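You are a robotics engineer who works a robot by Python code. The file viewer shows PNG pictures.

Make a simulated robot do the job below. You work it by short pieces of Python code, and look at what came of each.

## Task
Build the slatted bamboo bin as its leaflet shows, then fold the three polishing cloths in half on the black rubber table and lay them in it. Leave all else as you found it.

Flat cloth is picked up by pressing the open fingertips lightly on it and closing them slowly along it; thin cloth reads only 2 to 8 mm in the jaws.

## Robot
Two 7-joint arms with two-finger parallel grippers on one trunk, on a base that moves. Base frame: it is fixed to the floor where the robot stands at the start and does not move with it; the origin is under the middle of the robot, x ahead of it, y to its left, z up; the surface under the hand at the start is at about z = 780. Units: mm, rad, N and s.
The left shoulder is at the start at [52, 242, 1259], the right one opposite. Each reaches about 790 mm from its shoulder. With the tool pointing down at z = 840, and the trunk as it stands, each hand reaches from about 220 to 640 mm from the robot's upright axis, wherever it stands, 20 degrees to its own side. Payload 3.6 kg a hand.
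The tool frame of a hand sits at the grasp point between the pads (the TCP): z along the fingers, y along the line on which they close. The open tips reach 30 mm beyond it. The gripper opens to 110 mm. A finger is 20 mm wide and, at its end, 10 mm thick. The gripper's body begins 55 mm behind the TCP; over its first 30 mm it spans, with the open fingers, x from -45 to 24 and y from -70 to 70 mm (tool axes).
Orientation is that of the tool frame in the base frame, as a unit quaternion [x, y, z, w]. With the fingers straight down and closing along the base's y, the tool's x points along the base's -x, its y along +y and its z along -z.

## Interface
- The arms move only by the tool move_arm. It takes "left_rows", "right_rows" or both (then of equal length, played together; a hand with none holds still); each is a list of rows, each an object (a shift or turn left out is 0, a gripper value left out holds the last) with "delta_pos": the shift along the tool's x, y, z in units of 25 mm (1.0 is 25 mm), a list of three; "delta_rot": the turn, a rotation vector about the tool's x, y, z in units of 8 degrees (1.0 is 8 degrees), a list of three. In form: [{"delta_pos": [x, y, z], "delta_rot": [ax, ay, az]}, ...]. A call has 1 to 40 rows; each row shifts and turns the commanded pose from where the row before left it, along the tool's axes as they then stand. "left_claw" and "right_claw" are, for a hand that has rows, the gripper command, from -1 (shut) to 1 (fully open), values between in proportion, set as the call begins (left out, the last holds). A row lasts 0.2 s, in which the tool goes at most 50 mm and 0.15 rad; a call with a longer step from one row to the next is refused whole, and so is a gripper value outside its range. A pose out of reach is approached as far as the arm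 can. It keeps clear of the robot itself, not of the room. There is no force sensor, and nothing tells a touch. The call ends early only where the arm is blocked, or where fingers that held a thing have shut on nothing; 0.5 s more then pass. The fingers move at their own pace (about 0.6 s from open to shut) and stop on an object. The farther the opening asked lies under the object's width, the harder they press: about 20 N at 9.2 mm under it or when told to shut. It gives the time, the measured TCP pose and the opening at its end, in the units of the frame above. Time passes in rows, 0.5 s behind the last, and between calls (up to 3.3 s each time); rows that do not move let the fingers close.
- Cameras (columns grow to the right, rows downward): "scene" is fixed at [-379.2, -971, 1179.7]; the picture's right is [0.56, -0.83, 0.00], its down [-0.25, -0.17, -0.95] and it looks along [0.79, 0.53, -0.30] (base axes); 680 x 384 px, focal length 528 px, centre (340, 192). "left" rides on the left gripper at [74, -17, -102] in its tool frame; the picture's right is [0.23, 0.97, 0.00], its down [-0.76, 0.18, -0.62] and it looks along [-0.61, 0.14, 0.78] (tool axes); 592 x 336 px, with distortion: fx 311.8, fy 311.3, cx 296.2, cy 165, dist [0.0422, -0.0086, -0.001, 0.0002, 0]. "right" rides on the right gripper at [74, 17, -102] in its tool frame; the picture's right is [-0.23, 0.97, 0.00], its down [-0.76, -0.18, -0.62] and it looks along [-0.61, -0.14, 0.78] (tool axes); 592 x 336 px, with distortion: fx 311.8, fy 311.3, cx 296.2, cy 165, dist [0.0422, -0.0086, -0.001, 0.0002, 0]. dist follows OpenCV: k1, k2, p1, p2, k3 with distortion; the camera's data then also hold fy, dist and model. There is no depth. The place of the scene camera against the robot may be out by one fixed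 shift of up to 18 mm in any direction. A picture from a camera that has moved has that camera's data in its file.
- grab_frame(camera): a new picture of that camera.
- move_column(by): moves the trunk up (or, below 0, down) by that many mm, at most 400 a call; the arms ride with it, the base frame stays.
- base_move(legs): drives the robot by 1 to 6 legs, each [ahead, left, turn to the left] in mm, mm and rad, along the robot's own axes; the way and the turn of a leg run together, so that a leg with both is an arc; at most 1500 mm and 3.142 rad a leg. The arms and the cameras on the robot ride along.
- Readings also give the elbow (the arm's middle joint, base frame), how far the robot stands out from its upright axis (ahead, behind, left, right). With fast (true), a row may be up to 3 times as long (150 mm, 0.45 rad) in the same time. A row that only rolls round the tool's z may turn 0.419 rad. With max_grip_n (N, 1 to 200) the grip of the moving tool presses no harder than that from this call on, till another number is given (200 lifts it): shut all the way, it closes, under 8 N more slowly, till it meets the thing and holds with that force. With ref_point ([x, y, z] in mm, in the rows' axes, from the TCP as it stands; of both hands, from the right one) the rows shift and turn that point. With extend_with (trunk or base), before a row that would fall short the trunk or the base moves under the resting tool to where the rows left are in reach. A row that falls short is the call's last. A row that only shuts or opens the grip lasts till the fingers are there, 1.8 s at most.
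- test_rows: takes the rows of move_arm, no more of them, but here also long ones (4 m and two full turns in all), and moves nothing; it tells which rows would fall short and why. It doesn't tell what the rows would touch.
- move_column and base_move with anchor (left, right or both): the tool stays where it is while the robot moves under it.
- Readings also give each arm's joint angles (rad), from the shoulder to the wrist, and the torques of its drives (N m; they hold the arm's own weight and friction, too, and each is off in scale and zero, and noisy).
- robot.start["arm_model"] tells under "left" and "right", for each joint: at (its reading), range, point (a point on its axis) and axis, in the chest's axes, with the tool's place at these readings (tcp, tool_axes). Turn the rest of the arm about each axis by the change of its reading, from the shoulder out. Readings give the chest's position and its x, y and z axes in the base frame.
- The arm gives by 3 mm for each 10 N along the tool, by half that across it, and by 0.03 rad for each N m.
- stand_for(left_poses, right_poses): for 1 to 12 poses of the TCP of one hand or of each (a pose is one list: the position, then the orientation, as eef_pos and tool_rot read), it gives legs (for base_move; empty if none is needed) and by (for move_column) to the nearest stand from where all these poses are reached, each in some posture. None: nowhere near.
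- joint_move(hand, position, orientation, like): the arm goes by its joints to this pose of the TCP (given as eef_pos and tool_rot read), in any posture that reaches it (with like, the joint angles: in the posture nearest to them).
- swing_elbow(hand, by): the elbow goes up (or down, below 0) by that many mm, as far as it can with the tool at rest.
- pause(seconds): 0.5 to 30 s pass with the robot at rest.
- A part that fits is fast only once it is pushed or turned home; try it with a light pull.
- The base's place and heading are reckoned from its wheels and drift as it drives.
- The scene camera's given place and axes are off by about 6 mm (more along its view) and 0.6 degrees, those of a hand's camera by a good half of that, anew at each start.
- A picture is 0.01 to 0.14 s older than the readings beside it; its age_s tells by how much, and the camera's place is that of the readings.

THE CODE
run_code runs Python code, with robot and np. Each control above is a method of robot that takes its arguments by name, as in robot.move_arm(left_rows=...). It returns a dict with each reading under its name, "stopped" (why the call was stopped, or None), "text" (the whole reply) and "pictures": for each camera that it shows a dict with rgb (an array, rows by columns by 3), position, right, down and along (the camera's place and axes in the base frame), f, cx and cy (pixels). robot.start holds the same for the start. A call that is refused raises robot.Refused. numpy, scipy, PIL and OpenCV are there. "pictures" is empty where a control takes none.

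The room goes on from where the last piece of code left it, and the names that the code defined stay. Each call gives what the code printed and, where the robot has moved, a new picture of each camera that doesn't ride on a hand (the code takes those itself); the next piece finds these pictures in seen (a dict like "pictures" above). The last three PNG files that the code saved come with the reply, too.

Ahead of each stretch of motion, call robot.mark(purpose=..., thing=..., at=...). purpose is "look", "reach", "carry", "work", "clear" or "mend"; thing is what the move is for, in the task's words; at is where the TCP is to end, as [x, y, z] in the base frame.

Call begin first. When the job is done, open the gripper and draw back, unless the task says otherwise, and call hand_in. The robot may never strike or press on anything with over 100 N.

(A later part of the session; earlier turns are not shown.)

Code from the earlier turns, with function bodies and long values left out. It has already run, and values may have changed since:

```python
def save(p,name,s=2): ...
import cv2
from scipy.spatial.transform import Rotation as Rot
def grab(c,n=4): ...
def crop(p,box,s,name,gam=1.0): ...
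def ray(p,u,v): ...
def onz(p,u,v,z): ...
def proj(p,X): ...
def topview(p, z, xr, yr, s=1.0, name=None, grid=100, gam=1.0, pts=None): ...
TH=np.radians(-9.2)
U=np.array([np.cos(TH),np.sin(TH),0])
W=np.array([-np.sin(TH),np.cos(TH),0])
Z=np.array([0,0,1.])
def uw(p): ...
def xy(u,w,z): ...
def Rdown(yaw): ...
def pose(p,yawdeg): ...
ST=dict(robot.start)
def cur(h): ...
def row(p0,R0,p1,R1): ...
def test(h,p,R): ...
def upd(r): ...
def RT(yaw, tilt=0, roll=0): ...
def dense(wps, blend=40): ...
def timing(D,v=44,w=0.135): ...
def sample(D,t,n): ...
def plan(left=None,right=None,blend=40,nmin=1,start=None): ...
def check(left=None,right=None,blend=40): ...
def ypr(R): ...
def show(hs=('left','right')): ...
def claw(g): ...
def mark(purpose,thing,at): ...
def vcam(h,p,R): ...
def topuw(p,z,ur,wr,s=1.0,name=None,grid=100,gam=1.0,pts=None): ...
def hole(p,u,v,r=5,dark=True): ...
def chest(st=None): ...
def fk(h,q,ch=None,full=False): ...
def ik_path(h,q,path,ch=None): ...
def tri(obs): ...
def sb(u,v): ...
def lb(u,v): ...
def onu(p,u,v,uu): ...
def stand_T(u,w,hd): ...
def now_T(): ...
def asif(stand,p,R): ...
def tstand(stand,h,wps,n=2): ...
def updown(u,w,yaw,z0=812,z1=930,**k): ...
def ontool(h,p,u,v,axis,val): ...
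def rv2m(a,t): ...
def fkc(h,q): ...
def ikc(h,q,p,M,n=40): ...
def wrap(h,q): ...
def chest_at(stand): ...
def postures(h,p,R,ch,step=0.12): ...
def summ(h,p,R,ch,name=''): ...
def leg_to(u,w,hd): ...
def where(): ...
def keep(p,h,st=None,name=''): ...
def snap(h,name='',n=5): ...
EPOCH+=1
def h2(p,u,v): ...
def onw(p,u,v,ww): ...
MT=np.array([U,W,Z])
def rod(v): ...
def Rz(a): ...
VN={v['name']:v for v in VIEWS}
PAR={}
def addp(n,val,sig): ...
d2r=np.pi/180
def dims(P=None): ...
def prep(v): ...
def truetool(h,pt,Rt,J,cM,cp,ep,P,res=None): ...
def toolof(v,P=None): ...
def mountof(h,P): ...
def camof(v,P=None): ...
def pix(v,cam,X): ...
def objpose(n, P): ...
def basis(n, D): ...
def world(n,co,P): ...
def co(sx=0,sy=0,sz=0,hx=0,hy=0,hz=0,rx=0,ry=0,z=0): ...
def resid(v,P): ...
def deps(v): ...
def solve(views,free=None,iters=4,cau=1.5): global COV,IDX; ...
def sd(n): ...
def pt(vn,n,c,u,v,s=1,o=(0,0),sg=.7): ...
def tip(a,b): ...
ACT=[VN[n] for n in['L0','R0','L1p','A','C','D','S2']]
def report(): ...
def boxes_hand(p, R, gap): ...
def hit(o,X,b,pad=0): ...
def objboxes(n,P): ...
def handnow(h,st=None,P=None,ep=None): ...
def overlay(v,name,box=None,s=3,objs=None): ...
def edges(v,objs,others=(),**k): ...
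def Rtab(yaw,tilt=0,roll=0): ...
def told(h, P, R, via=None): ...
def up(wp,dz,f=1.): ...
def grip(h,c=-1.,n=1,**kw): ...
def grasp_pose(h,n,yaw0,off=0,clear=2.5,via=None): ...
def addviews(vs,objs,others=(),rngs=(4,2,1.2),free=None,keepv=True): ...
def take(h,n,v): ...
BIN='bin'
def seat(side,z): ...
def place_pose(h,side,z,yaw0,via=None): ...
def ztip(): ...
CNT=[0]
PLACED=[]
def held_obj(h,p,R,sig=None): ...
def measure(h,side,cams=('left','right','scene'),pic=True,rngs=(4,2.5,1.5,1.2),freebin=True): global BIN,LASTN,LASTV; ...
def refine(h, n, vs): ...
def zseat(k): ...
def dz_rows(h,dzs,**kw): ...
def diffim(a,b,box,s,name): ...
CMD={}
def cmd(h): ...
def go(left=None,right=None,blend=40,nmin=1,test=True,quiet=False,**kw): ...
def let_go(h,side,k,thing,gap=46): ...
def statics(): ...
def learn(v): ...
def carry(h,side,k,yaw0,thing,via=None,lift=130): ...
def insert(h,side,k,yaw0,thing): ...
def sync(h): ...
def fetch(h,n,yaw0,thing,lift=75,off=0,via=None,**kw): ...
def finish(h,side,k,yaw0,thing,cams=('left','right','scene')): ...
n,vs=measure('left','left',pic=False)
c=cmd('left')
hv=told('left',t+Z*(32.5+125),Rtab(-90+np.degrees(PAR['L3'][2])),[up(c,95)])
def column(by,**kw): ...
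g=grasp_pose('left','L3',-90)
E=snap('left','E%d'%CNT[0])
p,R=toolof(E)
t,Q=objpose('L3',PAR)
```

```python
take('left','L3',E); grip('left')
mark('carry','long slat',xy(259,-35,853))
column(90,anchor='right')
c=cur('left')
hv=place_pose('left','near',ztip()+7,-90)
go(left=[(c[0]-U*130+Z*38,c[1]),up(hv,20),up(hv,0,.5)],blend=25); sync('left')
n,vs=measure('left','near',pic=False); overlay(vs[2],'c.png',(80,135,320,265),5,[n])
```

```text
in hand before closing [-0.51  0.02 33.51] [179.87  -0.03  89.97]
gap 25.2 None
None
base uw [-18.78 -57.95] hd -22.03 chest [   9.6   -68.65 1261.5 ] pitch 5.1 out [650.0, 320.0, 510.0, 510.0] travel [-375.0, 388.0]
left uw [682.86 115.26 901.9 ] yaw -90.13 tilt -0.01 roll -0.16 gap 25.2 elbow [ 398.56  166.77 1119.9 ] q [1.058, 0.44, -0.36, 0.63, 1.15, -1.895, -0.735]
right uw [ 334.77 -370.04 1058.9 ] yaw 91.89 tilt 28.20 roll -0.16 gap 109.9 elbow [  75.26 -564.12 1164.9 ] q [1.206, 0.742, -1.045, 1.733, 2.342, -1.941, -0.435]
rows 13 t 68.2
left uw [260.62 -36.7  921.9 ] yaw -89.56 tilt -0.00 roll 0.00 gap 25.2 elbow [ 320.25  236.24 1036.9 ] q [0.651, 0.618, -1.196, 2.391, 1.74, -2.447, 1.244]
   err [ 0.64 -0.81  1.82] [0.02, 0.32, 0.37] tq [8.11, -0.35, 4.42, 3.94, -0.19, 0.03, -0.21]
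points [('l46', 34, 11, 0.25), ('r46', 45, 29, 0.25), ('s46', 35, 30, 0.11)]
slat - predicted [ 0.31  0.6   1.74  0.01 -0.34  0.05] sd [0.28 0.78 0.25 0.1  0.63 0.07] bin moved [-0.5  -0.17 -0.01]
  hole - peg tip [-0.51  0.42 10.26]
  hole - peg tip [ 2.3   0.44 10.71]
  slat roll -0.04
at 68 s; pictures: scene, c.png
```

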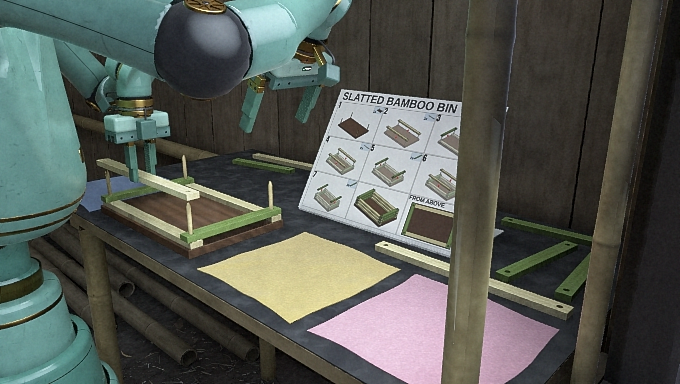

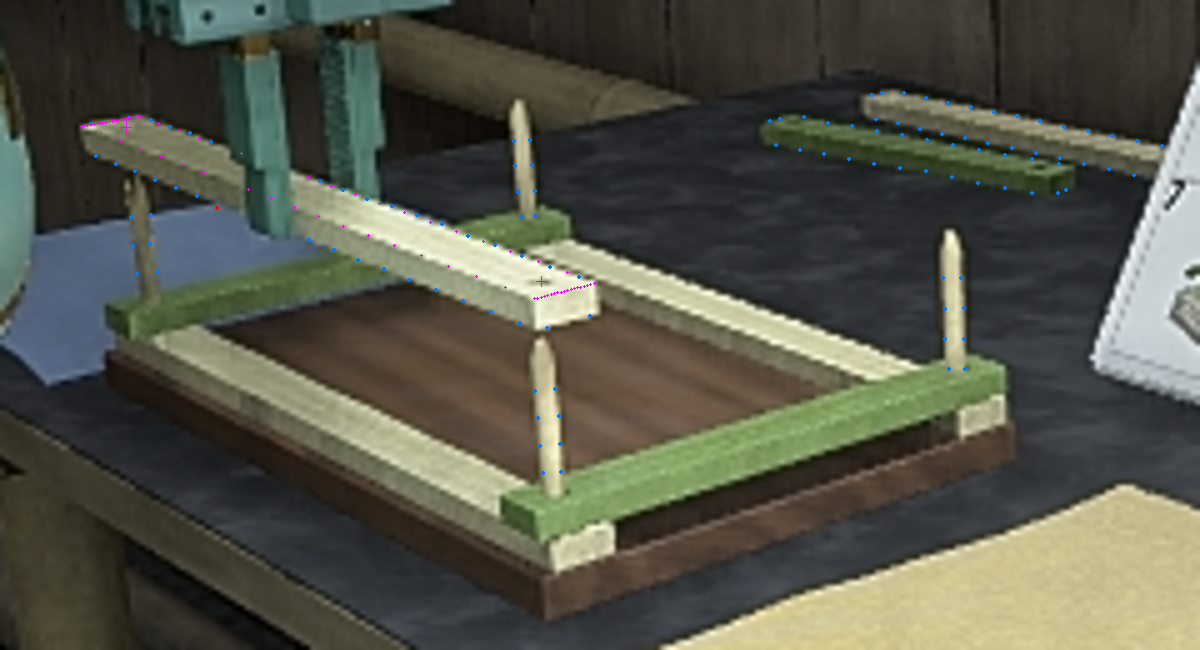

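```python
def sync(h): CMD[h]=cur(h)
sync('left')
finish('left','near',2,-90,'long slat')
crop(VN['C'],(330,90,430,210),9,'a.png',0.7); crop(LASTV[2],(40,200,180,384),6,'b.png',0.6)
```

```text
rows 6 t 69.8
left uw [260.32 -37.36 853.1 ] yaw -90.29 tilt -0.05 roll -0.65 gap 25.2 elbow [ 269.71  249.33 1005.  ] q [0.422, 0.588, -1.129, 2.229, 1.36, -2.248, 0.894]
   err [ 0.43 -0.35  2.88] [-0.16, -0.41, -0.25] tq [4.38, 0.34, 1.89, 2.97, -0.17, 0.21, -0.22]
points [('l49', 32, 9, 0.28), ('r49', 33, 25, 0.32), ('s49', 31, 28, 0.12)]
slat - predicted [-0.08 -1.21  0.06 -0.14  0.28  0.05] sd [0.26 0.79 0.31 0.14 0.6  0.09] bin moved [-0.05 -0.07  0.05]
  hole - peg tip [  1.14  -0.99 -58.97]
  hole - peg tip [ -0.24  -0.99 -57.97]
  slat roll -0.05
slat z 820.7618052612736 seat 820.134561352287
gap 46.2 None
at 70 s; pictures: scene, c.png, a.png, b.png
```

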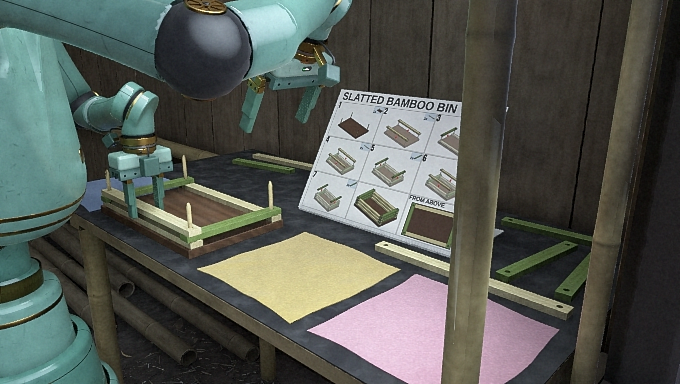

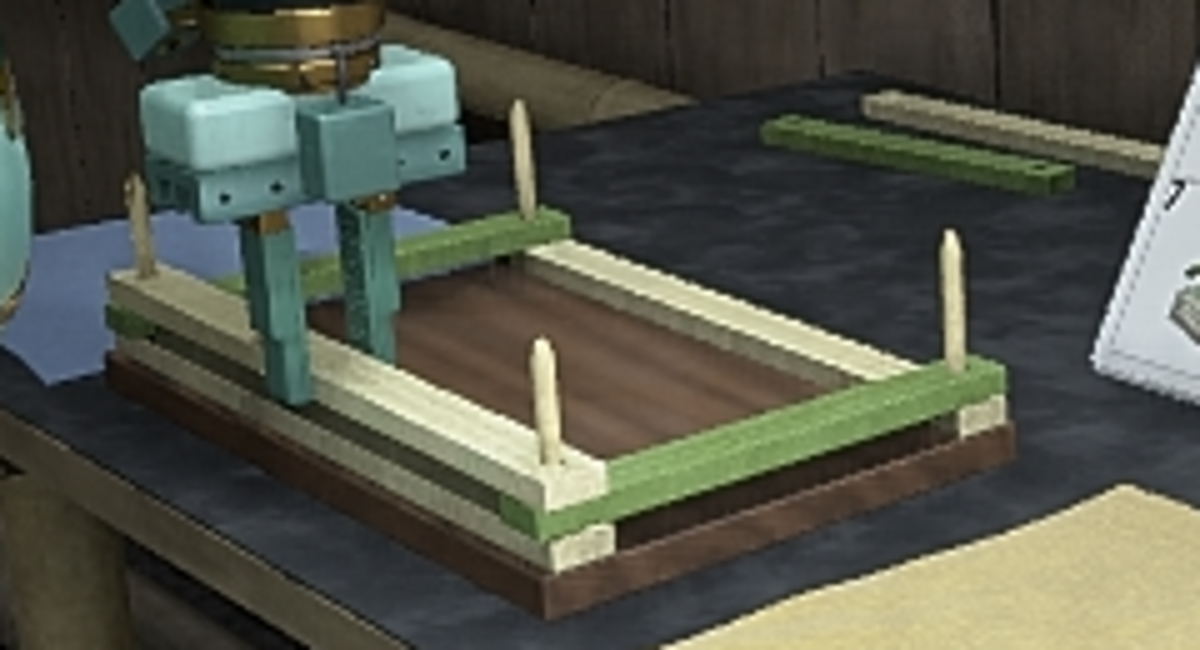

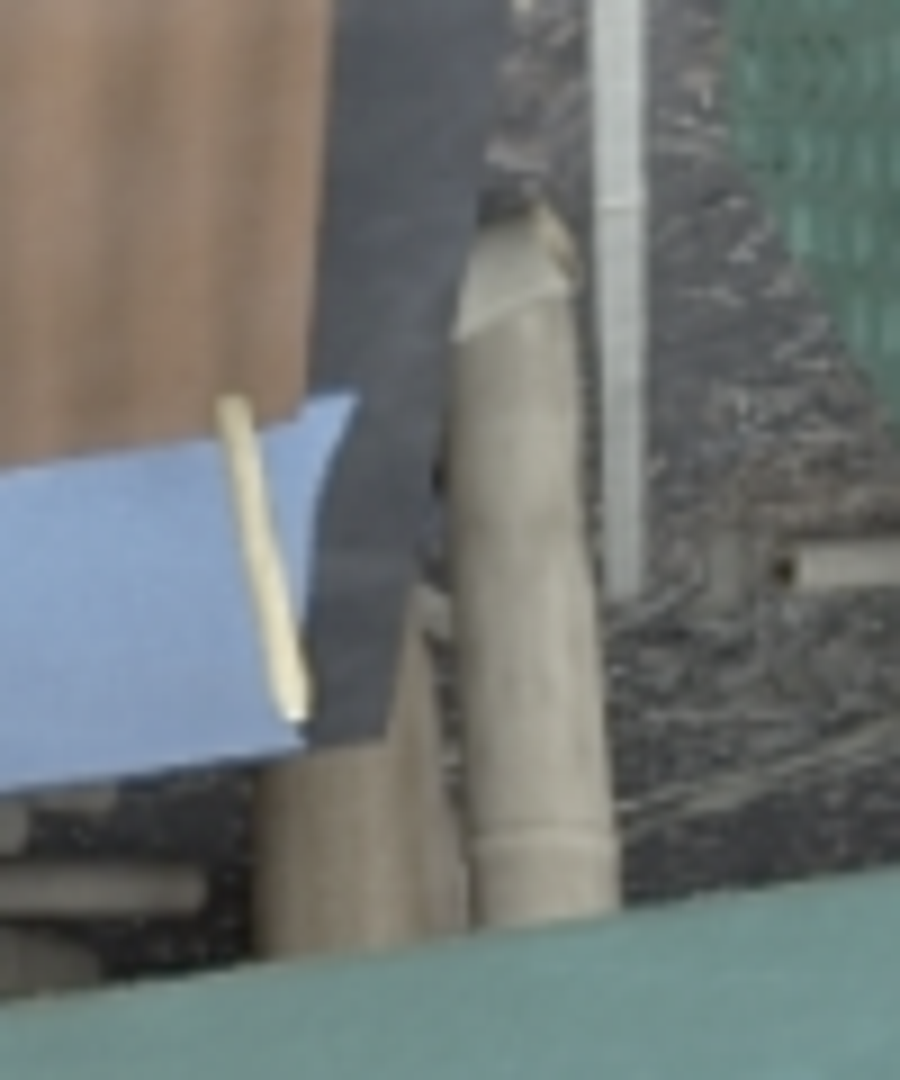

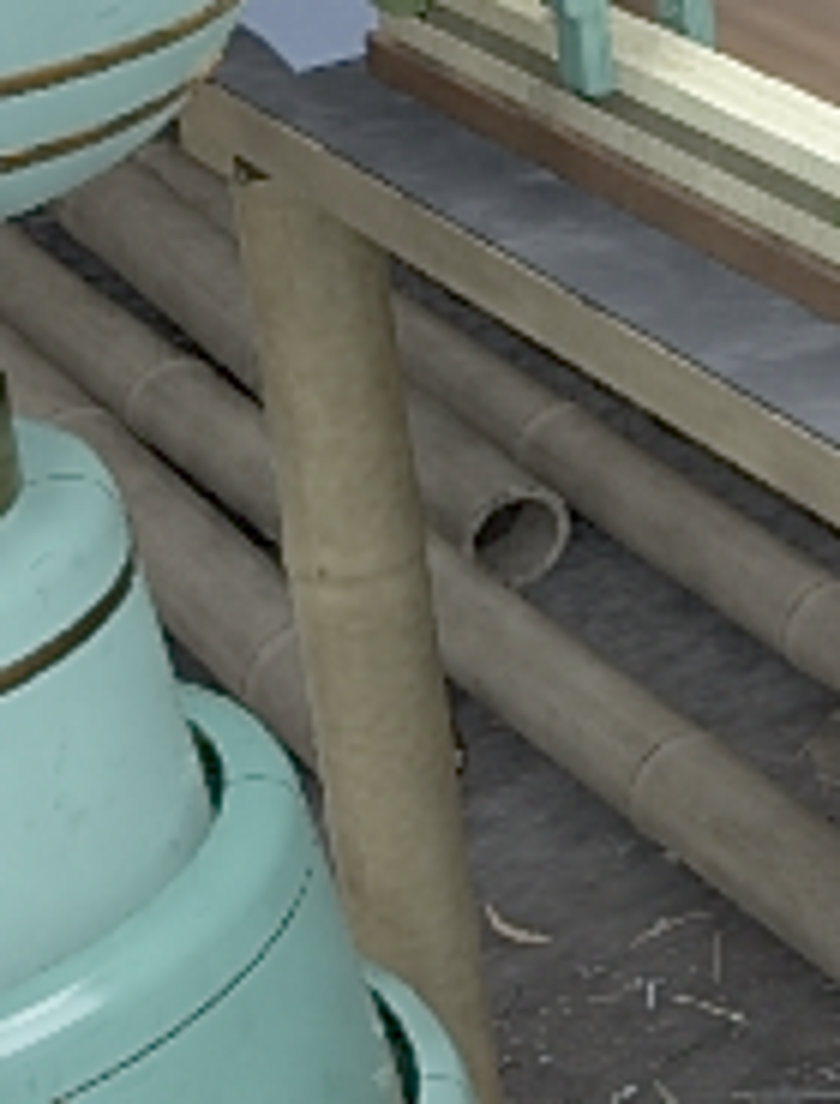

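```python
def cray(v,u,w):
    prep(v); o,M=camof(v); u=u; w=w
    if 'dist' in v:
        K=np.array([[v['f'],0,v['cx']],[0,v['fy'],v['cy']],[0,0,1]]); x,y=cv2.undistortPoints(np.array([[[u,w]]],float),K,np.array(v['dist']))[0,0]
    else: x,y=(u-v['cx'])/v['f'],(w-v['cy'])/v['f']
    d=M.T@[x,y,1]; return o,d/np.linalg.norm(d)
def on(v,u,w,val,ax=2,s=1,o=(0,0)):
    p,d=cray(v,o[0]+u/s,o[1]+w/s); return p+d*(val-p[ax])/d[ax]
def ctri(obs):
    A=np.zeros((3,3));b=np.zeros(3); rs=[]
    for v,u,w in obs:
        o,d=cray(v,u,w); M=np.eye(3)-np.outer(d,d); A+=M;b+=M@o; rs.append((M,o))
    X=np.linalg.solve(A,b); return X,[round(float(np.linalg.norm(M@(X-o))),1) for M,o in rs]
sv=LASTV[2]; ZT=dims()['zt']; print(ZT)
for uu in(225,240,260): print('leg',on(sv,322,300,uu,0,6,(40,200)),on(sv,400,900,uu,0,6,(40,200)))
print('corner',on(sv,205,80,ZT,2,6,(40,200)),on(VN['C'],385,740,ZT,2,9,(330,90)),'edge',on(sv,840,445,ZT,2,6,(40,200)))
print('right leg',on(VN['B'],1265,60,0,2,5),[on(VN['B'],1100,400,ww,1,5) for ww in(-720,-740)])
print('post foot',on(VN['C'],515,215,0,2,9,(330,90)),[on(VN['C'],545,900,ww,1,9,(330,90)) for ww in(600,800,1000)])
for z in(50,150,250): print('base',z,[np.hypot(*(on(VN['l1'],u,v,z,2,2,(60,0))[:2]-[-18,-56])).round() for u,v in[(297,98),(260,122),(215,122)]])
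print('leaflet top left',ctri([(VN['S2'],290+360/7,80+63/7),(VN['A'],967/2,243/2)]),'bottom left',ctri([(VN['S2'],290+60/7,80+895/7),(VN['D'],1023/3,291/3)]),'foot back',on(VN['D'],1523,380,ZT+2,2,3))
print('leaflet bottom right',on(VN['A'],603,332,ZT+3,2,2),'foot right back',on(VN['S2'],1497,1055,ZT+2,2,7,(290,80)),'top right',on(VN['S2'],1530,190,700,0,7,(290,80)))
print('back edge',on(VN['L1p'],1776,28,ZT,2,3),on(VN['L1p'],1055,510,ZT,2,3),on(VN['L1p'],830,668,ZT,2,3),on(VN['D'],1540,705,ZT,2,3),on(VN['D'],1775,490,ZT,2,3),on(VN['E45'],1050,560,ZT,2,2),on(VN['E45'],1183,455,ZT,2,2))
print('plank',ctri([(VN['S2'],1108/3,250/3),(VN['L1p'],1067/3,700/3)]))
for uu in(895,900,905,910): print(uu,on(VN['S2'],1108,250,uu,0,3),on(VN['L1p'],1067,700,uu,0,3),on(VN['A'],1184,465,uu,0,2),on(VN['D'],1776,826,uu,0,3),on(VN['S2'],1288,280,uu,0,3))
for n in('L4','G3','L6','L5'): print(n,PAR[n]/[1,1,d2r])
```

```text
778.8319560504785
leg [225.   190.39 678.63] [225.   200.34 400.19]
leg [240.   231.39 661.35] [240.   241.68 373.45]
leg [260.   286.05 638.3 ] [260.  296.8 337.8]
corner [194.21 189.75 778.83] [198.98 426.67 778.83] edge [ 197.15 -256.03  778.83]
right leg [ 242.97 -728.82    0.  ] [array([ 233.11, -720.  ,  552.74]), array([ 242.3, -740. ,  509. ])]
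post foot [-113.74 1431.35    0.  ] [array([129.66, 600.  , 789.62]), array([ 94.22, 800.  , 728.99]), array([  58.79, 1000.  ,  668.36])]
base 50 [np.float64(272.0), np.float64(311.0), np.float64(329.0)]
base 150 [np.float64(243.0), np.float64(273.0), np.float64(283.0)]
base 250 [np.float64(219.0), np.float64(238.0), np.float64(240.0)]
leaflet top left (array([ 717.59, -147.78, 1044.18]), [0.0, 0.0]) bottom left (array([ 567.64, -153.48,  782.21]), [0.0, 0.0]) foot back [ 759.34 -148.12  780.83]
leaflet bottom right [ 577.22 -571.48  781.83] foot right back [ 771.42 -565.79  780.83] top right [ 700.   -582.16 1048.34]
back edge [888.39 416.74 778.83] [889.   -70.51 778.83] [ 897.5  -436.19  778.83] [ 887.06 -312.61  778.83] [ 889.95 -173.    778.83] [886.47  24.09 778.83] [886.59  86.08 778.83]
plank (array([ 888.44,  -66.8 , 1000.48]), [43.2, 43.2])
895 [ 895.    -85.54 1040.41] [895.   -76.5  946.92] [ 895.   -269.94 1075.3 ] [ 895.   -265.1   872.41] [ 895.   -279.42 1030.59]
900 [ 900.    -81.35 1039.75] [900.   -81.47 943.5 ] [ 900.   -274.41 1072.64] [ 900.   -268.12  869.82] [ 900.   -276.1  1029.88]
905 [ 905.    -77.16 1039.09] [905.   -86.44 940.07] [ 905.   -278.89 1069.99] [ 905.   -271.14  867.22] [ 905.   -272.78 1029.17]
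910 [ 910.    -72.97 1038.42] [910.   -91.41 936.64] [ 910.   -283.36 1067.34] [ 910.   -274.15  864.62] [ 910.   -269.46 1028.47]
L4 [832.15 140.69   5.53]
G3 [748.12 202.09  10.53]
L6 [ 848.86 -314.63    1.2 ]
L5 [ 521.09 -614.09   -0.3 ]
at 70 s; pictures: none, as the robot has not moved
```

```python
def drive(u,w,hd,legs=None,**kw):
    global EPOCH
    e=PAR['ep%d'%EPOCH].copy(); c0=MT@np.array(ST['chest position'])
    lg=legs or [leg_to(u-e[0],w-e[1],hd-np.degrees(e[2]))]; print(np.round(lg,2))
    r=upd(robot.base_move(legs=lg,**kw)); EPOCH+=1; print(r['stopped'])
    d=MT@np.array(ST['chest position'])-c0
    addp('ep%d'%EPOCH,[e[0]-e[2]*d[1],e[1]+e[2]*d[0],e[2]],[6,6,.8*d2r])
    CMD['left']=CMD['right']=None; where(); show(); return r
c=cmd('left'); mark('reach','long slat',xy(835,136,812))
go(left=[(c[0]+Z*70,c[1]),(c[0]+Z*115+U*50+W*30,c[1])],blend=30)
drive(55,-30,-50,anchor='right')
A=snap('left','A2'); B=snap('right','B2'); S3=snap('scene','S3',8); prep(A);prep(B);prep(S3)
overlay(B,'b.png',s=2,objs=[BIN]+PLACED+['G3','L4']); overlay(A,'a.png',s=2,objs=[BIN]+PLACED); crop(S3,(0,100,260,384),5,'c.png')
```

```text
rows 5 t 71.9
left uw [309.24  -6.64 966.5 ] yaw -90.46 tilt 0.03 roll -0.57 gap 46.2 elbow [ 343.32  269.56 1079.  ] q [0.759, 0.764, -1.054, 2.431, 1.951, -2.44, 1.15]
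   err [-0.65  0.36  1.28] [-0.23, -0.32, -0.41] tq [9.07, 0.34, 4.57, 2.38, -0.22, -0.05, -0.2]
[[44.54 64.94 -0.49]]
None
base uw [ 53.72 -29.59] hd -49.36 chest [  73.63  -55.54 1261.3 ] pitch 5.1 out [570.0, 320.0, 510.0, 360.0] travel [-375.0, 388.0]
left uw [ 368.44 -138.88  966.1 ] yaw -117.82 tilt -0.10 roll -0.56 gap 46.2 elbow [ 526.07   91.28 1079.  ] q [0.759, 0.764, -1.054, 2.429, 1.95, -2.44, 1.148]
right uw [ 339.16 -365.88 1060.2 ] yaw 92.67 tilt 28.11 roll -0.05 gap 109.9 elbow [  61.15 -482.63 1172.8 ] q [1.34, 0.23, -1.19, 1.393, 2.414, -2.11, -0.611]
at 76 s; pictures: scene, b.png, a.png, c.png
```

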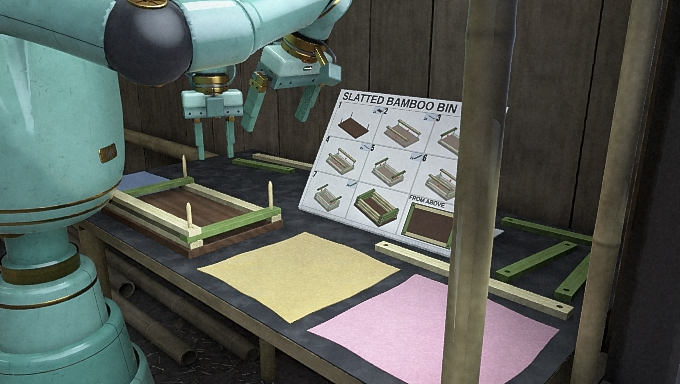

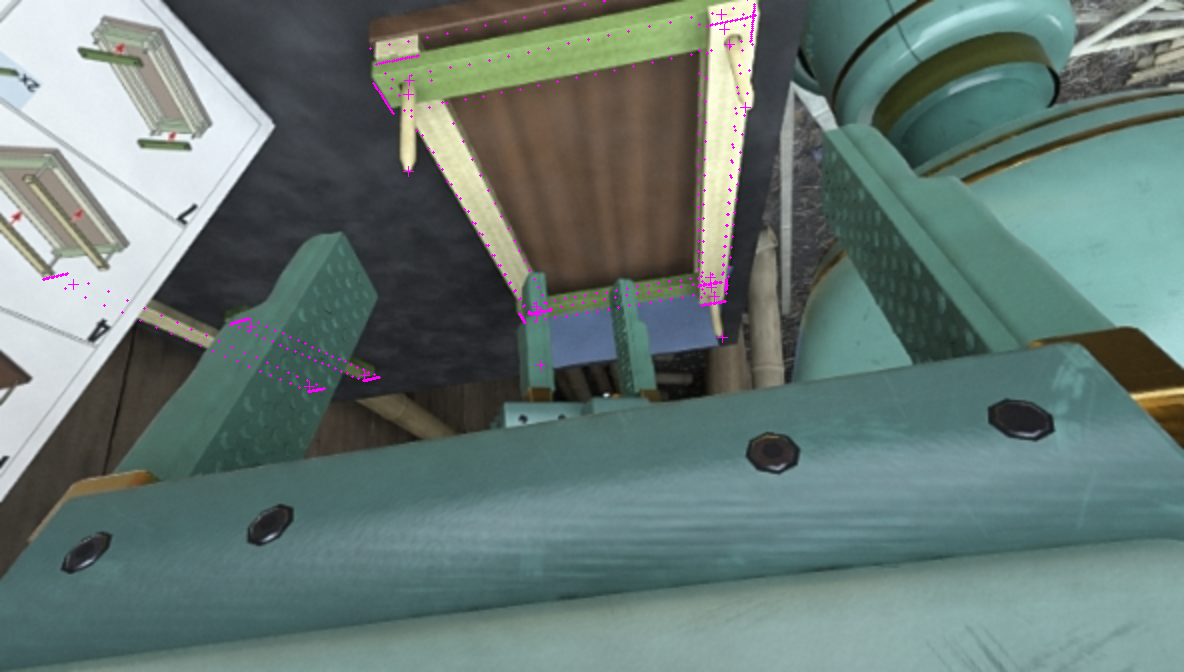

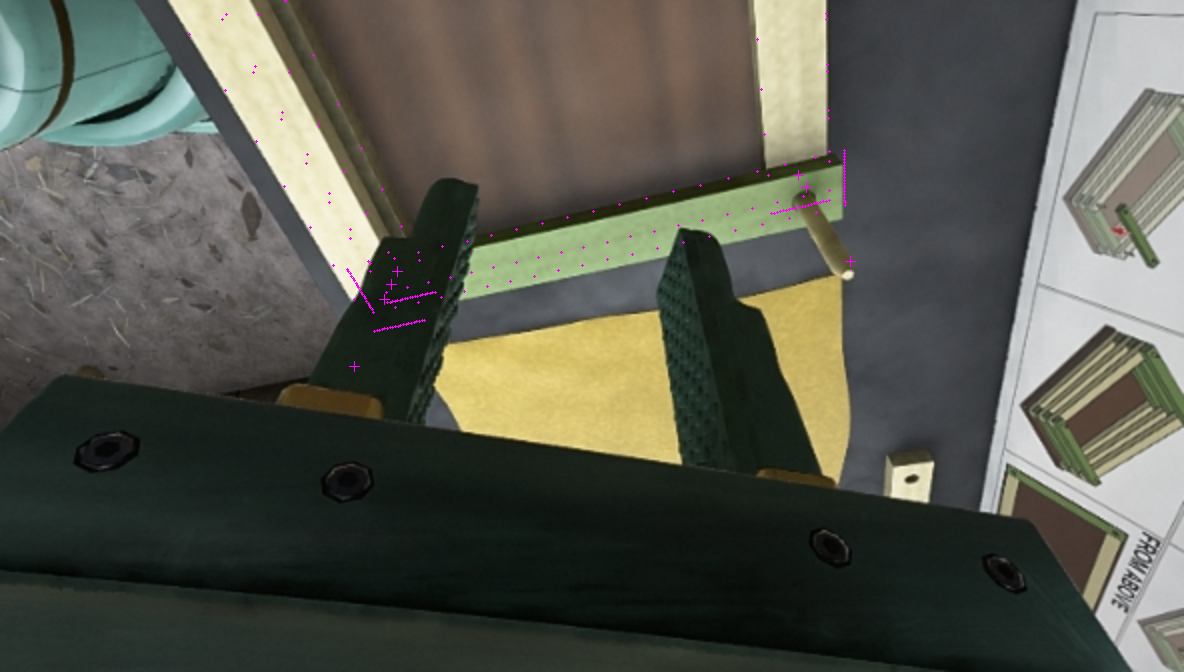

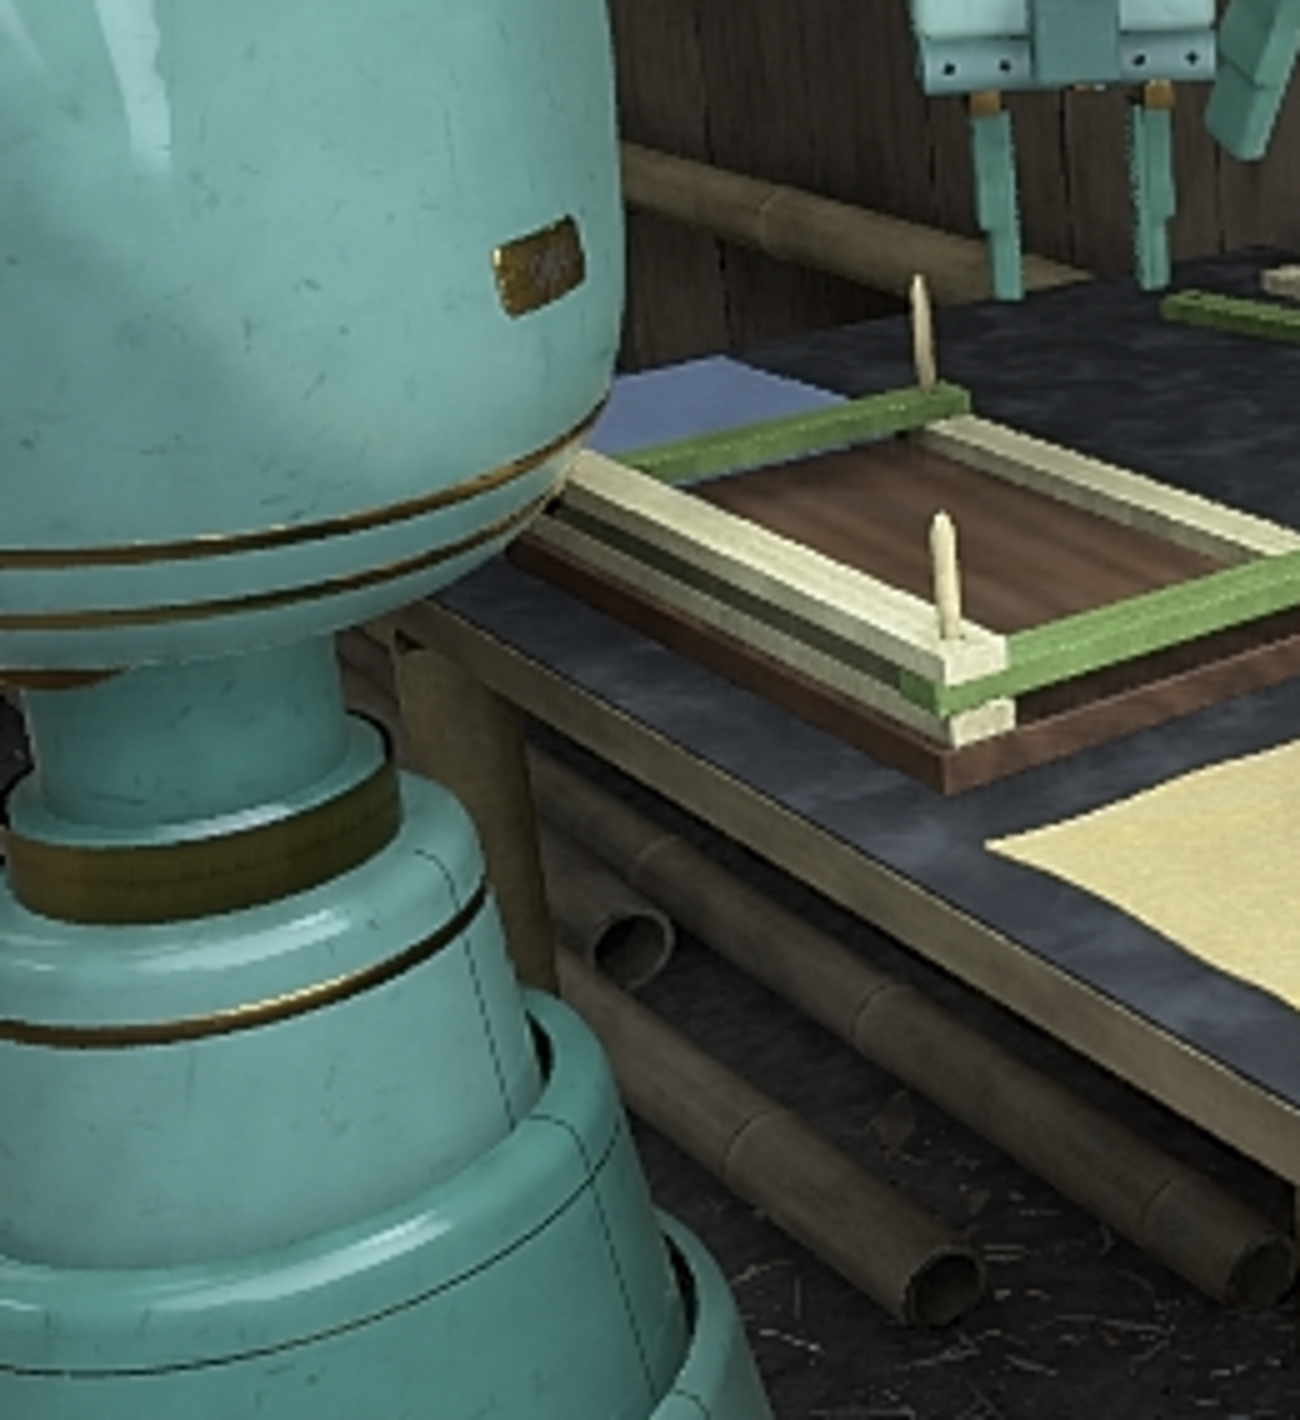

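```python
def top_placed(): return PLACED[-4:]
def register(vs,pts=(),rngs=(4,2.5,1.5)):
    for v in vs: prep(v); VN[v['name']]=v
    for v in vs: v['hands']=[handnow(x)+(ST[x+'_finger_gap'],) for x in('left','right') if x!=v['hand']]
    for v,n,c,u,w,s in pts: pt(v['name'],n,c,u,w,s)
    free={'ep%d'%EPOCH}|{'v'+v['name'] for v in vs if v['hand']!='scene'}
    if pts: solve(vs,free=free,iters=3,cau=None)
    tp=top_placed()
    for rng in rngs:
        for v in vs: edges(v,statics()+tp,[a for a in PLACED if a not in tp],rng=rng)
        solve(vs,free=free|set(tp),iters=3,cau=rng)
    ACT.extend(vs); solve(ACT,iters=2,cau=1.)
    print('epoch',PAR['ep%d'%EPOCH]/[1,1,d2r],sd('ep%d'%EPOCH)/[1,1,d2r],'bin',PAR[BIN]/[1,1,d2r])
    for v in vs:
        r=resid(v,PAR); print(v['name'],len(r),'med %.2f'%np.median(np.abs(r)),PAR['v'+v['name']]/([1]*3+[d2r]*3) if v['hand']!='scene' else '')
register([A,B],[(A,BIN,tip(1,-1),848,273,2),(B,BIN,tip(1,-1),408,169,2),(B,BIN,tip(-1,-1),749,105,2),(B,BIN,tip(-1,1),720,336,2)])
report()
overlay(A,'a.png',s=2); overlay(B,'b.png',s=2)
def axis_true():
    t,Q=now_T(); e=PAR['ep%d'%EPOCH]; c=MT@np.array(ST['chest position']); p=Rz(e[2])@(MT@t-c)+c+[e[0],e[1],0]; return p[:2],np.degrees(Q.as_rotvec()[2]-TH+e[2])
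ax,hd=axis_true(); print(ax,hd)
for a,b in[(610,10),(625,200),(620,340),(605,410),(575,465),(520,535),(430,595),(340,640),(345,710),(398,800),(480,860),(530,990)]:
    o,d=cray(S3,a/5,100+b/5); t=((ax-o[:2])@d[:2])/(d[:2]@d[:2]); X=o+d*t; print('z %d r %d dir %d'%(X[2],np.hypot(*(X[:2]-ax)),np.degrees(np.arctan2(*(X[:2]-ax)[::-1]))),end='; ')
for a,b in[(797,372),(800,310),(815,270),(842,238)]:
    o,d=cray(B,a/2,b/2); t=((ax-o[:2])@d[:2])/(d[:2]@d[:2]); X=o+d*t; print('B z %d r %d dir %d'%(X[2],np.hypot(*(X[:2]-ax)),np.degrees(np.arctan2(*(X[:2]-ax)[::-1]))),end='; ')
```

```text
epoch [0.35 3.15 0.81] [1.2  1.35 0.13] bin [353.19 -32.32   0.2 ]
A2 152 med 0.10 [ 0.01  0.07 -0.12  0.03  0.01  0.01]
B2 188 med 0.19 [-0.01 -0.06 -0.02  0.02 -0.02 -0.01]
{'zt': 778.65, 'ts': 11.55, 'ws': 25.74, 'LL': 363.57, 'LS': 223.77, 'HL': 331.52, 'HS': 192.07, 'rh': 4.87, 'tb': 17.74, 'BL': 365.38, 'BS': 225.75, 'rp': 3.61, 'hp': 82.86, 'fx': 9.36}
scene [1.8  0.61 8.25] [-0.4  -0.12  0.21]
mountleft [1.64 3.47 1.05] [-0.21  0.22 -0.21]
mountright [-3.27  2.41  0.27] [ 0.12 -0.25 -0.46]
arm left [-2.53  0.01 -2.59  0.15  1.81  1.68 -0.79] [-0.88 -0.53  0.22] bias [0.07]
arm right [-0.27  4.61  0.76 -0.19 -3.07  0.06 -0.72] [-0.52 -0.39 -0.63] bias [0.07]
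ep0 [-0.03 -0.05 -0.  ]; ep1 [0.35 1.7  0.26]; L1 [ 506.78 -101.     -0.32]; L2 [568.64 130.03  -0.01]; L3 [680.67 119.86   0.07]; L4 [831.82 140.22   5.53]; L5 [ 520.79 -614.78   -0.29]; L6 [ 848.49 -315.07    1.19]; G1 [625.65 240.23  -0.48]; G2 [623.54 -11.14   0.3 ]; G3 [747.78 201.59  10.53]; bin [352.51 -32.82   0.16]; bin51 [353.19 -32.32   0.2 ]; ep2 [0.35 3.15 0.81]; 
[ 53.71 -26.73] -48.54773662187903
z 1056 r 165 dir -24; z 988 r 163 dir -24; z 936 r 155 dir -23; z 910 r 147 dir -23; z 890 r 135 dir -22; z 864 r 113 dir -21; z 845 r 81 dir -19; z 832 r 49 dir -18; z 805 r 47 dir -17; z 766 r 60 dir -18; z 736 r 84 dir -20; z 679 r 95 dir -20; B z 965 r 169 dir 12; B z 913 r 155 dir 14; B z 879 r 136 dir 16; B z 854 r 109 dir 19;
at 76 s; pictures: a.png, b.png
```

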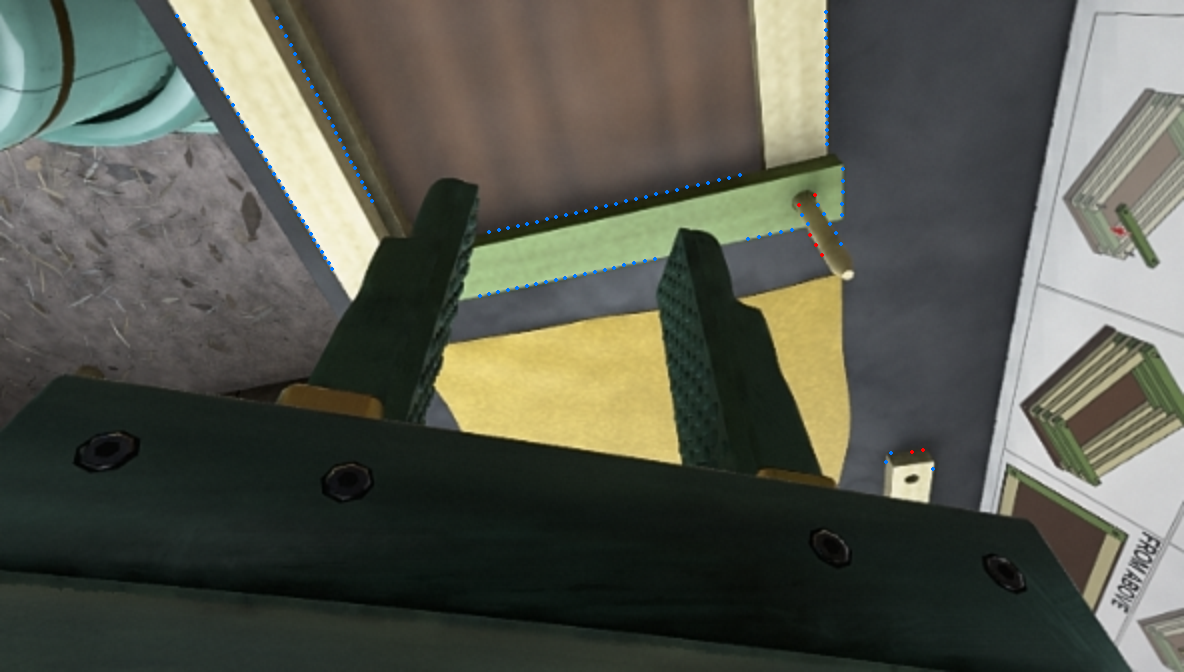

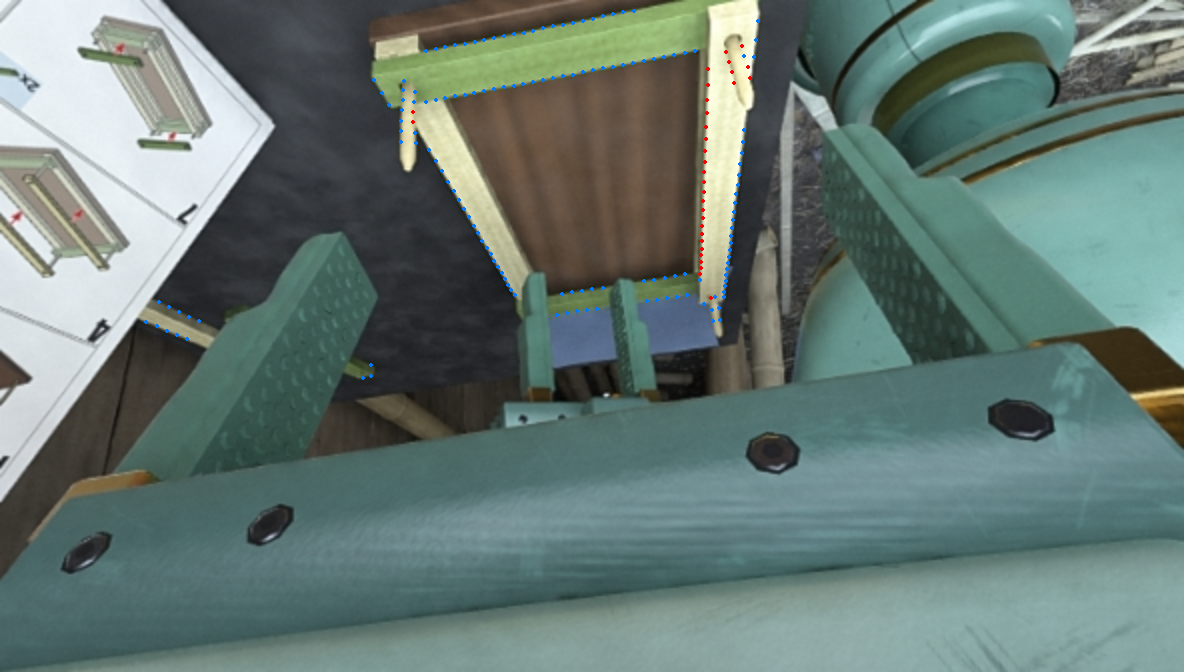

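```python
def over(h,n,yaw0,dz,via=None,off=0):
    t,R=objpose(n,PAR); return told(h,t+R@[0,off,0]+Z*(32.5+dz),Rtab(yaw0+np.degrees(PAR[n][2])),via)
hv=over('left','L4',-90,110); mark('reach','long slat',hv[0]-Z*110)
go(left=[(xy(600,20,975),RT(-100)),(hv[0]-U*6,hv[1])],blend=80)
column(-75,anchor='right')
CNT[0]+=1; E=snap('left','E%d'%CNT[0]); learn(E); overlay(E,'a.png',s=2)
p,R=toolof(E); t,Q=objpose('L4',PAR); print('slat in tool',R.T@(t-p),Rot.from_matrix(R.T@Q).as_euler('xyz',degrees=True))
```

```text
rows 14 t 79.4
left uw [829.13 127.2  922.1 ] yaw -85.26 tilt 0.16 roll -0.17 gap 46.2 elbow [ 547.19  186.69 1152.9 ] q [0.675, 1.119, -0.379, 0.77, 1.681, -1.772, -0.639]
   err [-0.65  1.41  0.03] [-0.08, -0.06, -0.03] tq [9.4, 11.75, 3.98, 1.83, -0.25, 0.07, -0.14]
None
base uw [ 53.62 -29.61] hd -49.36 chest [  87.38  -71.04 1186.2 ] pitch 8.5 out [570.0, 320.0, 750.0, 370.0] travel [-300.0, 463.0]
left uw [829.98 126.93 847.2 ] yaw -85.26 tilt 0.24 roll -0.09 gap 46.2 elbow [ 548.95  193.35 1072.  ] q [0.55, 1.148, -0.204, 0.885, 1.695, -1.801, -0.6]
right uw [ 339.13 -365.08 1061.4 ] yaw 92.67 tilt 27.95 roll -0.04 gap 109.9 elbow [  72.51 -510.88 1145.  ] q [1.559, 0.262, -1.194, 1.499, 2.606, -2.15, -0.443]
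E52 144 med 0.12 [ 0.   -0.4  -1.27 -0.   -0.02  0.05]
view residual [ 0.03 -0.07 -0.43  0.   -0.01  0.02]
slat in tool [-1.24  6.15 66.34] [-179.85    0.05   90.11]
at 81 s; pictures: scene, a.png
```

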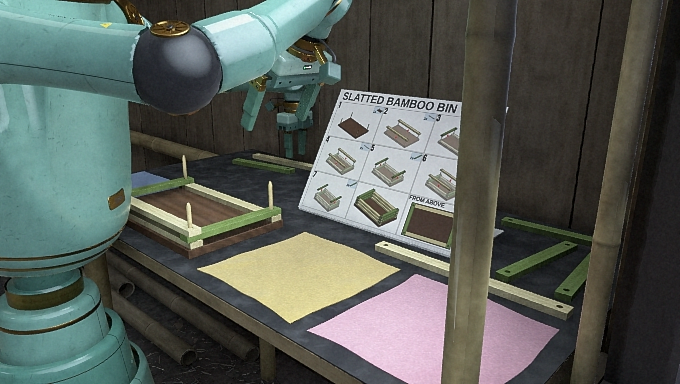

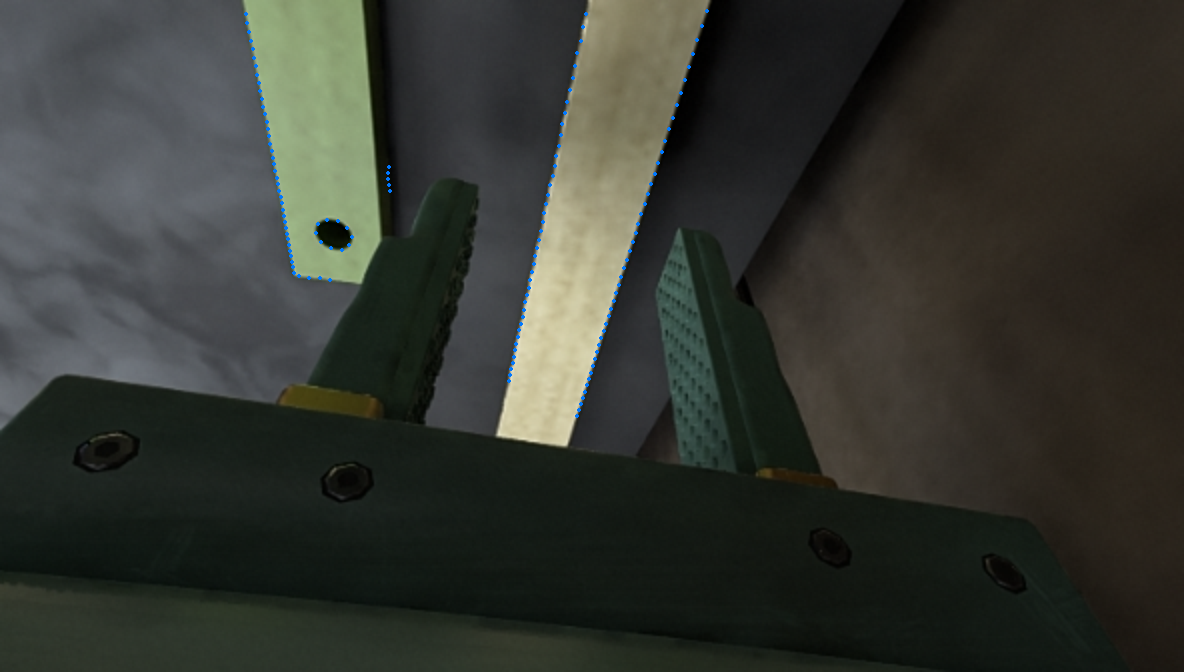

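```python
g=grasp_pose('left','L4',-90); go(left=[up(g,15,.5),up(g,0,.4)],blend=10)
CNT[0]+=1; E=snap('left','E%d'%CNT[0]); learn(E); overlay(E,'a.png',s=2)
p,R=toolof(E); t,Q=objpose('L4',PAR); rel=R.T@(t-p); print('slat in tool',rel,Rot.from_matrix(R.T@Q).as_euler('xyz',degrees=True))
assert abs(rel[1])<3 and 31<rel[2]<35
take('left','L4',E); grip('left')
mark('carry','long slat',xy(450,-38,853))
c=cmd('left'); go(left=[(c[0]+Z*32-U*3,c[1],.6),(c[0]+Z*50-U*110-W*25,RT(-88))],blend=20)
column(75,anchor='right')
hv=place_pose('left','far',ztip()+7,-90)
go(left=[up(hv,18),up(hv,0,.5)],blend=25); sync('left')
n,vs=measure('left','far',pic=False); overlay(vs[2],'c.png',(80,135,320,265),5,[n]); overlay(vs[1],'b.png',(60,0,532,250),2,[n])
```

```text
rows 3 t 82.2
left uw [835.6  126.02 812.8 ] yaw -85.26 tilt 0.32 roll -0.01 gap 46.2 elbow [ 554.13  168.87 1058.2 ] q [0.646, 1.061, -0.241, 0.714, 1.58, -1.714, -0.728]
   err [-0.54 -0.15  0.18] [-0.3, 0.14, 0.0] tq [8.41, 12.34, 3.95, 1.69, -0.37, 0.03, -0.18]
E53 139 med 0.13 [-0.15 -0.02  1.25  0.02  0.05  0.08]
view residual [-0.07 -0.04  0.8   0.01  0.03  0.05]
slat in tool [ 0.34  0.83 33.58] [-179.81    0.15   90.13]
in hand before closing [ 0.34  0.83 33.58] [-179.81    0.15   90.13]
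gap 25.2 None
rows 5 t 84.3
left uw [725.65 100.61 862.  ] yaw -87.77 tilt -0.09 roll -0.08 gap 25.2 elbow [ 506.65  280.61 1116.8 ] q [-0.475, 1.328, 0.426, 1.597, 1.854, -1.635, -0.253]
   err [-0.49 -0.55 -0.62] [0.08, -0.09, 0.23] tq [5.01, 9.83, 7.05, 0.81, -0.07, -0.04, -0.18]
None
base uw [ 53.62 -29.61] hd -49.36 chest [  74.39  -55.22 1259.8 ] pitch 5.2 out [570.0, 320.0, 660.0, 360.0] travel [-375.0, 388.0]
left uw [726.01 100.87 937.1 ] yaw -87.77 tilt -0.16 roll 0.01 gap 25.2 elbow [ 514.04  278.77 1216.1 ] q [-0.353, 1.45, 0.147, 1.531, 1.908, -1.51, -0.286]
right uw [ 339.92 -365.56 1060.1 ] yaw 92.65 tilt 28.03 roll -0.13 gap 109.9 elbow [  60.92 -482.47 1173.  ] q [1.346, 0.23, -1.192, 1.395, 2.417, -2.11, -0.609]
rows 10 t 88.8
left uw [449.8  -42.63 920.  ] yaw -91.10 tilt 0.54 roll -0.29 gap 25.2 elbow [ 577.37  131.1  1306.  ] q [-1.058, 2.112, 0.363, 2.428, 1.271, -1.025, 1.026]
   err [-1.11 -0.04 -0.5 ] [-0.11, 0.01, -0.33] tq [8.4, 1.82, 4.0, 1.21, -0.04, 0.05, -0.2]
points [('l54', 33, 0, 0.2), ('r54', 47, 27, 0.18), ('s54', 37, 21, 0.12)]
slat - predicted [ 0.16  0.12  1.86 -0.56 -0.19  0.17] sd [0.36 0.88 0.29 0.12 0.55 0.1 ] bin moved [-0.01  0.36  0.  ]
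  hole - peg tip [-0.67  0.38  6.1 ]
  hole - peg tip [-1.33  0.4  10.27]
  slat roll -0.18
at 89 s; pictures: scene, a.png, c.png, b.png
```

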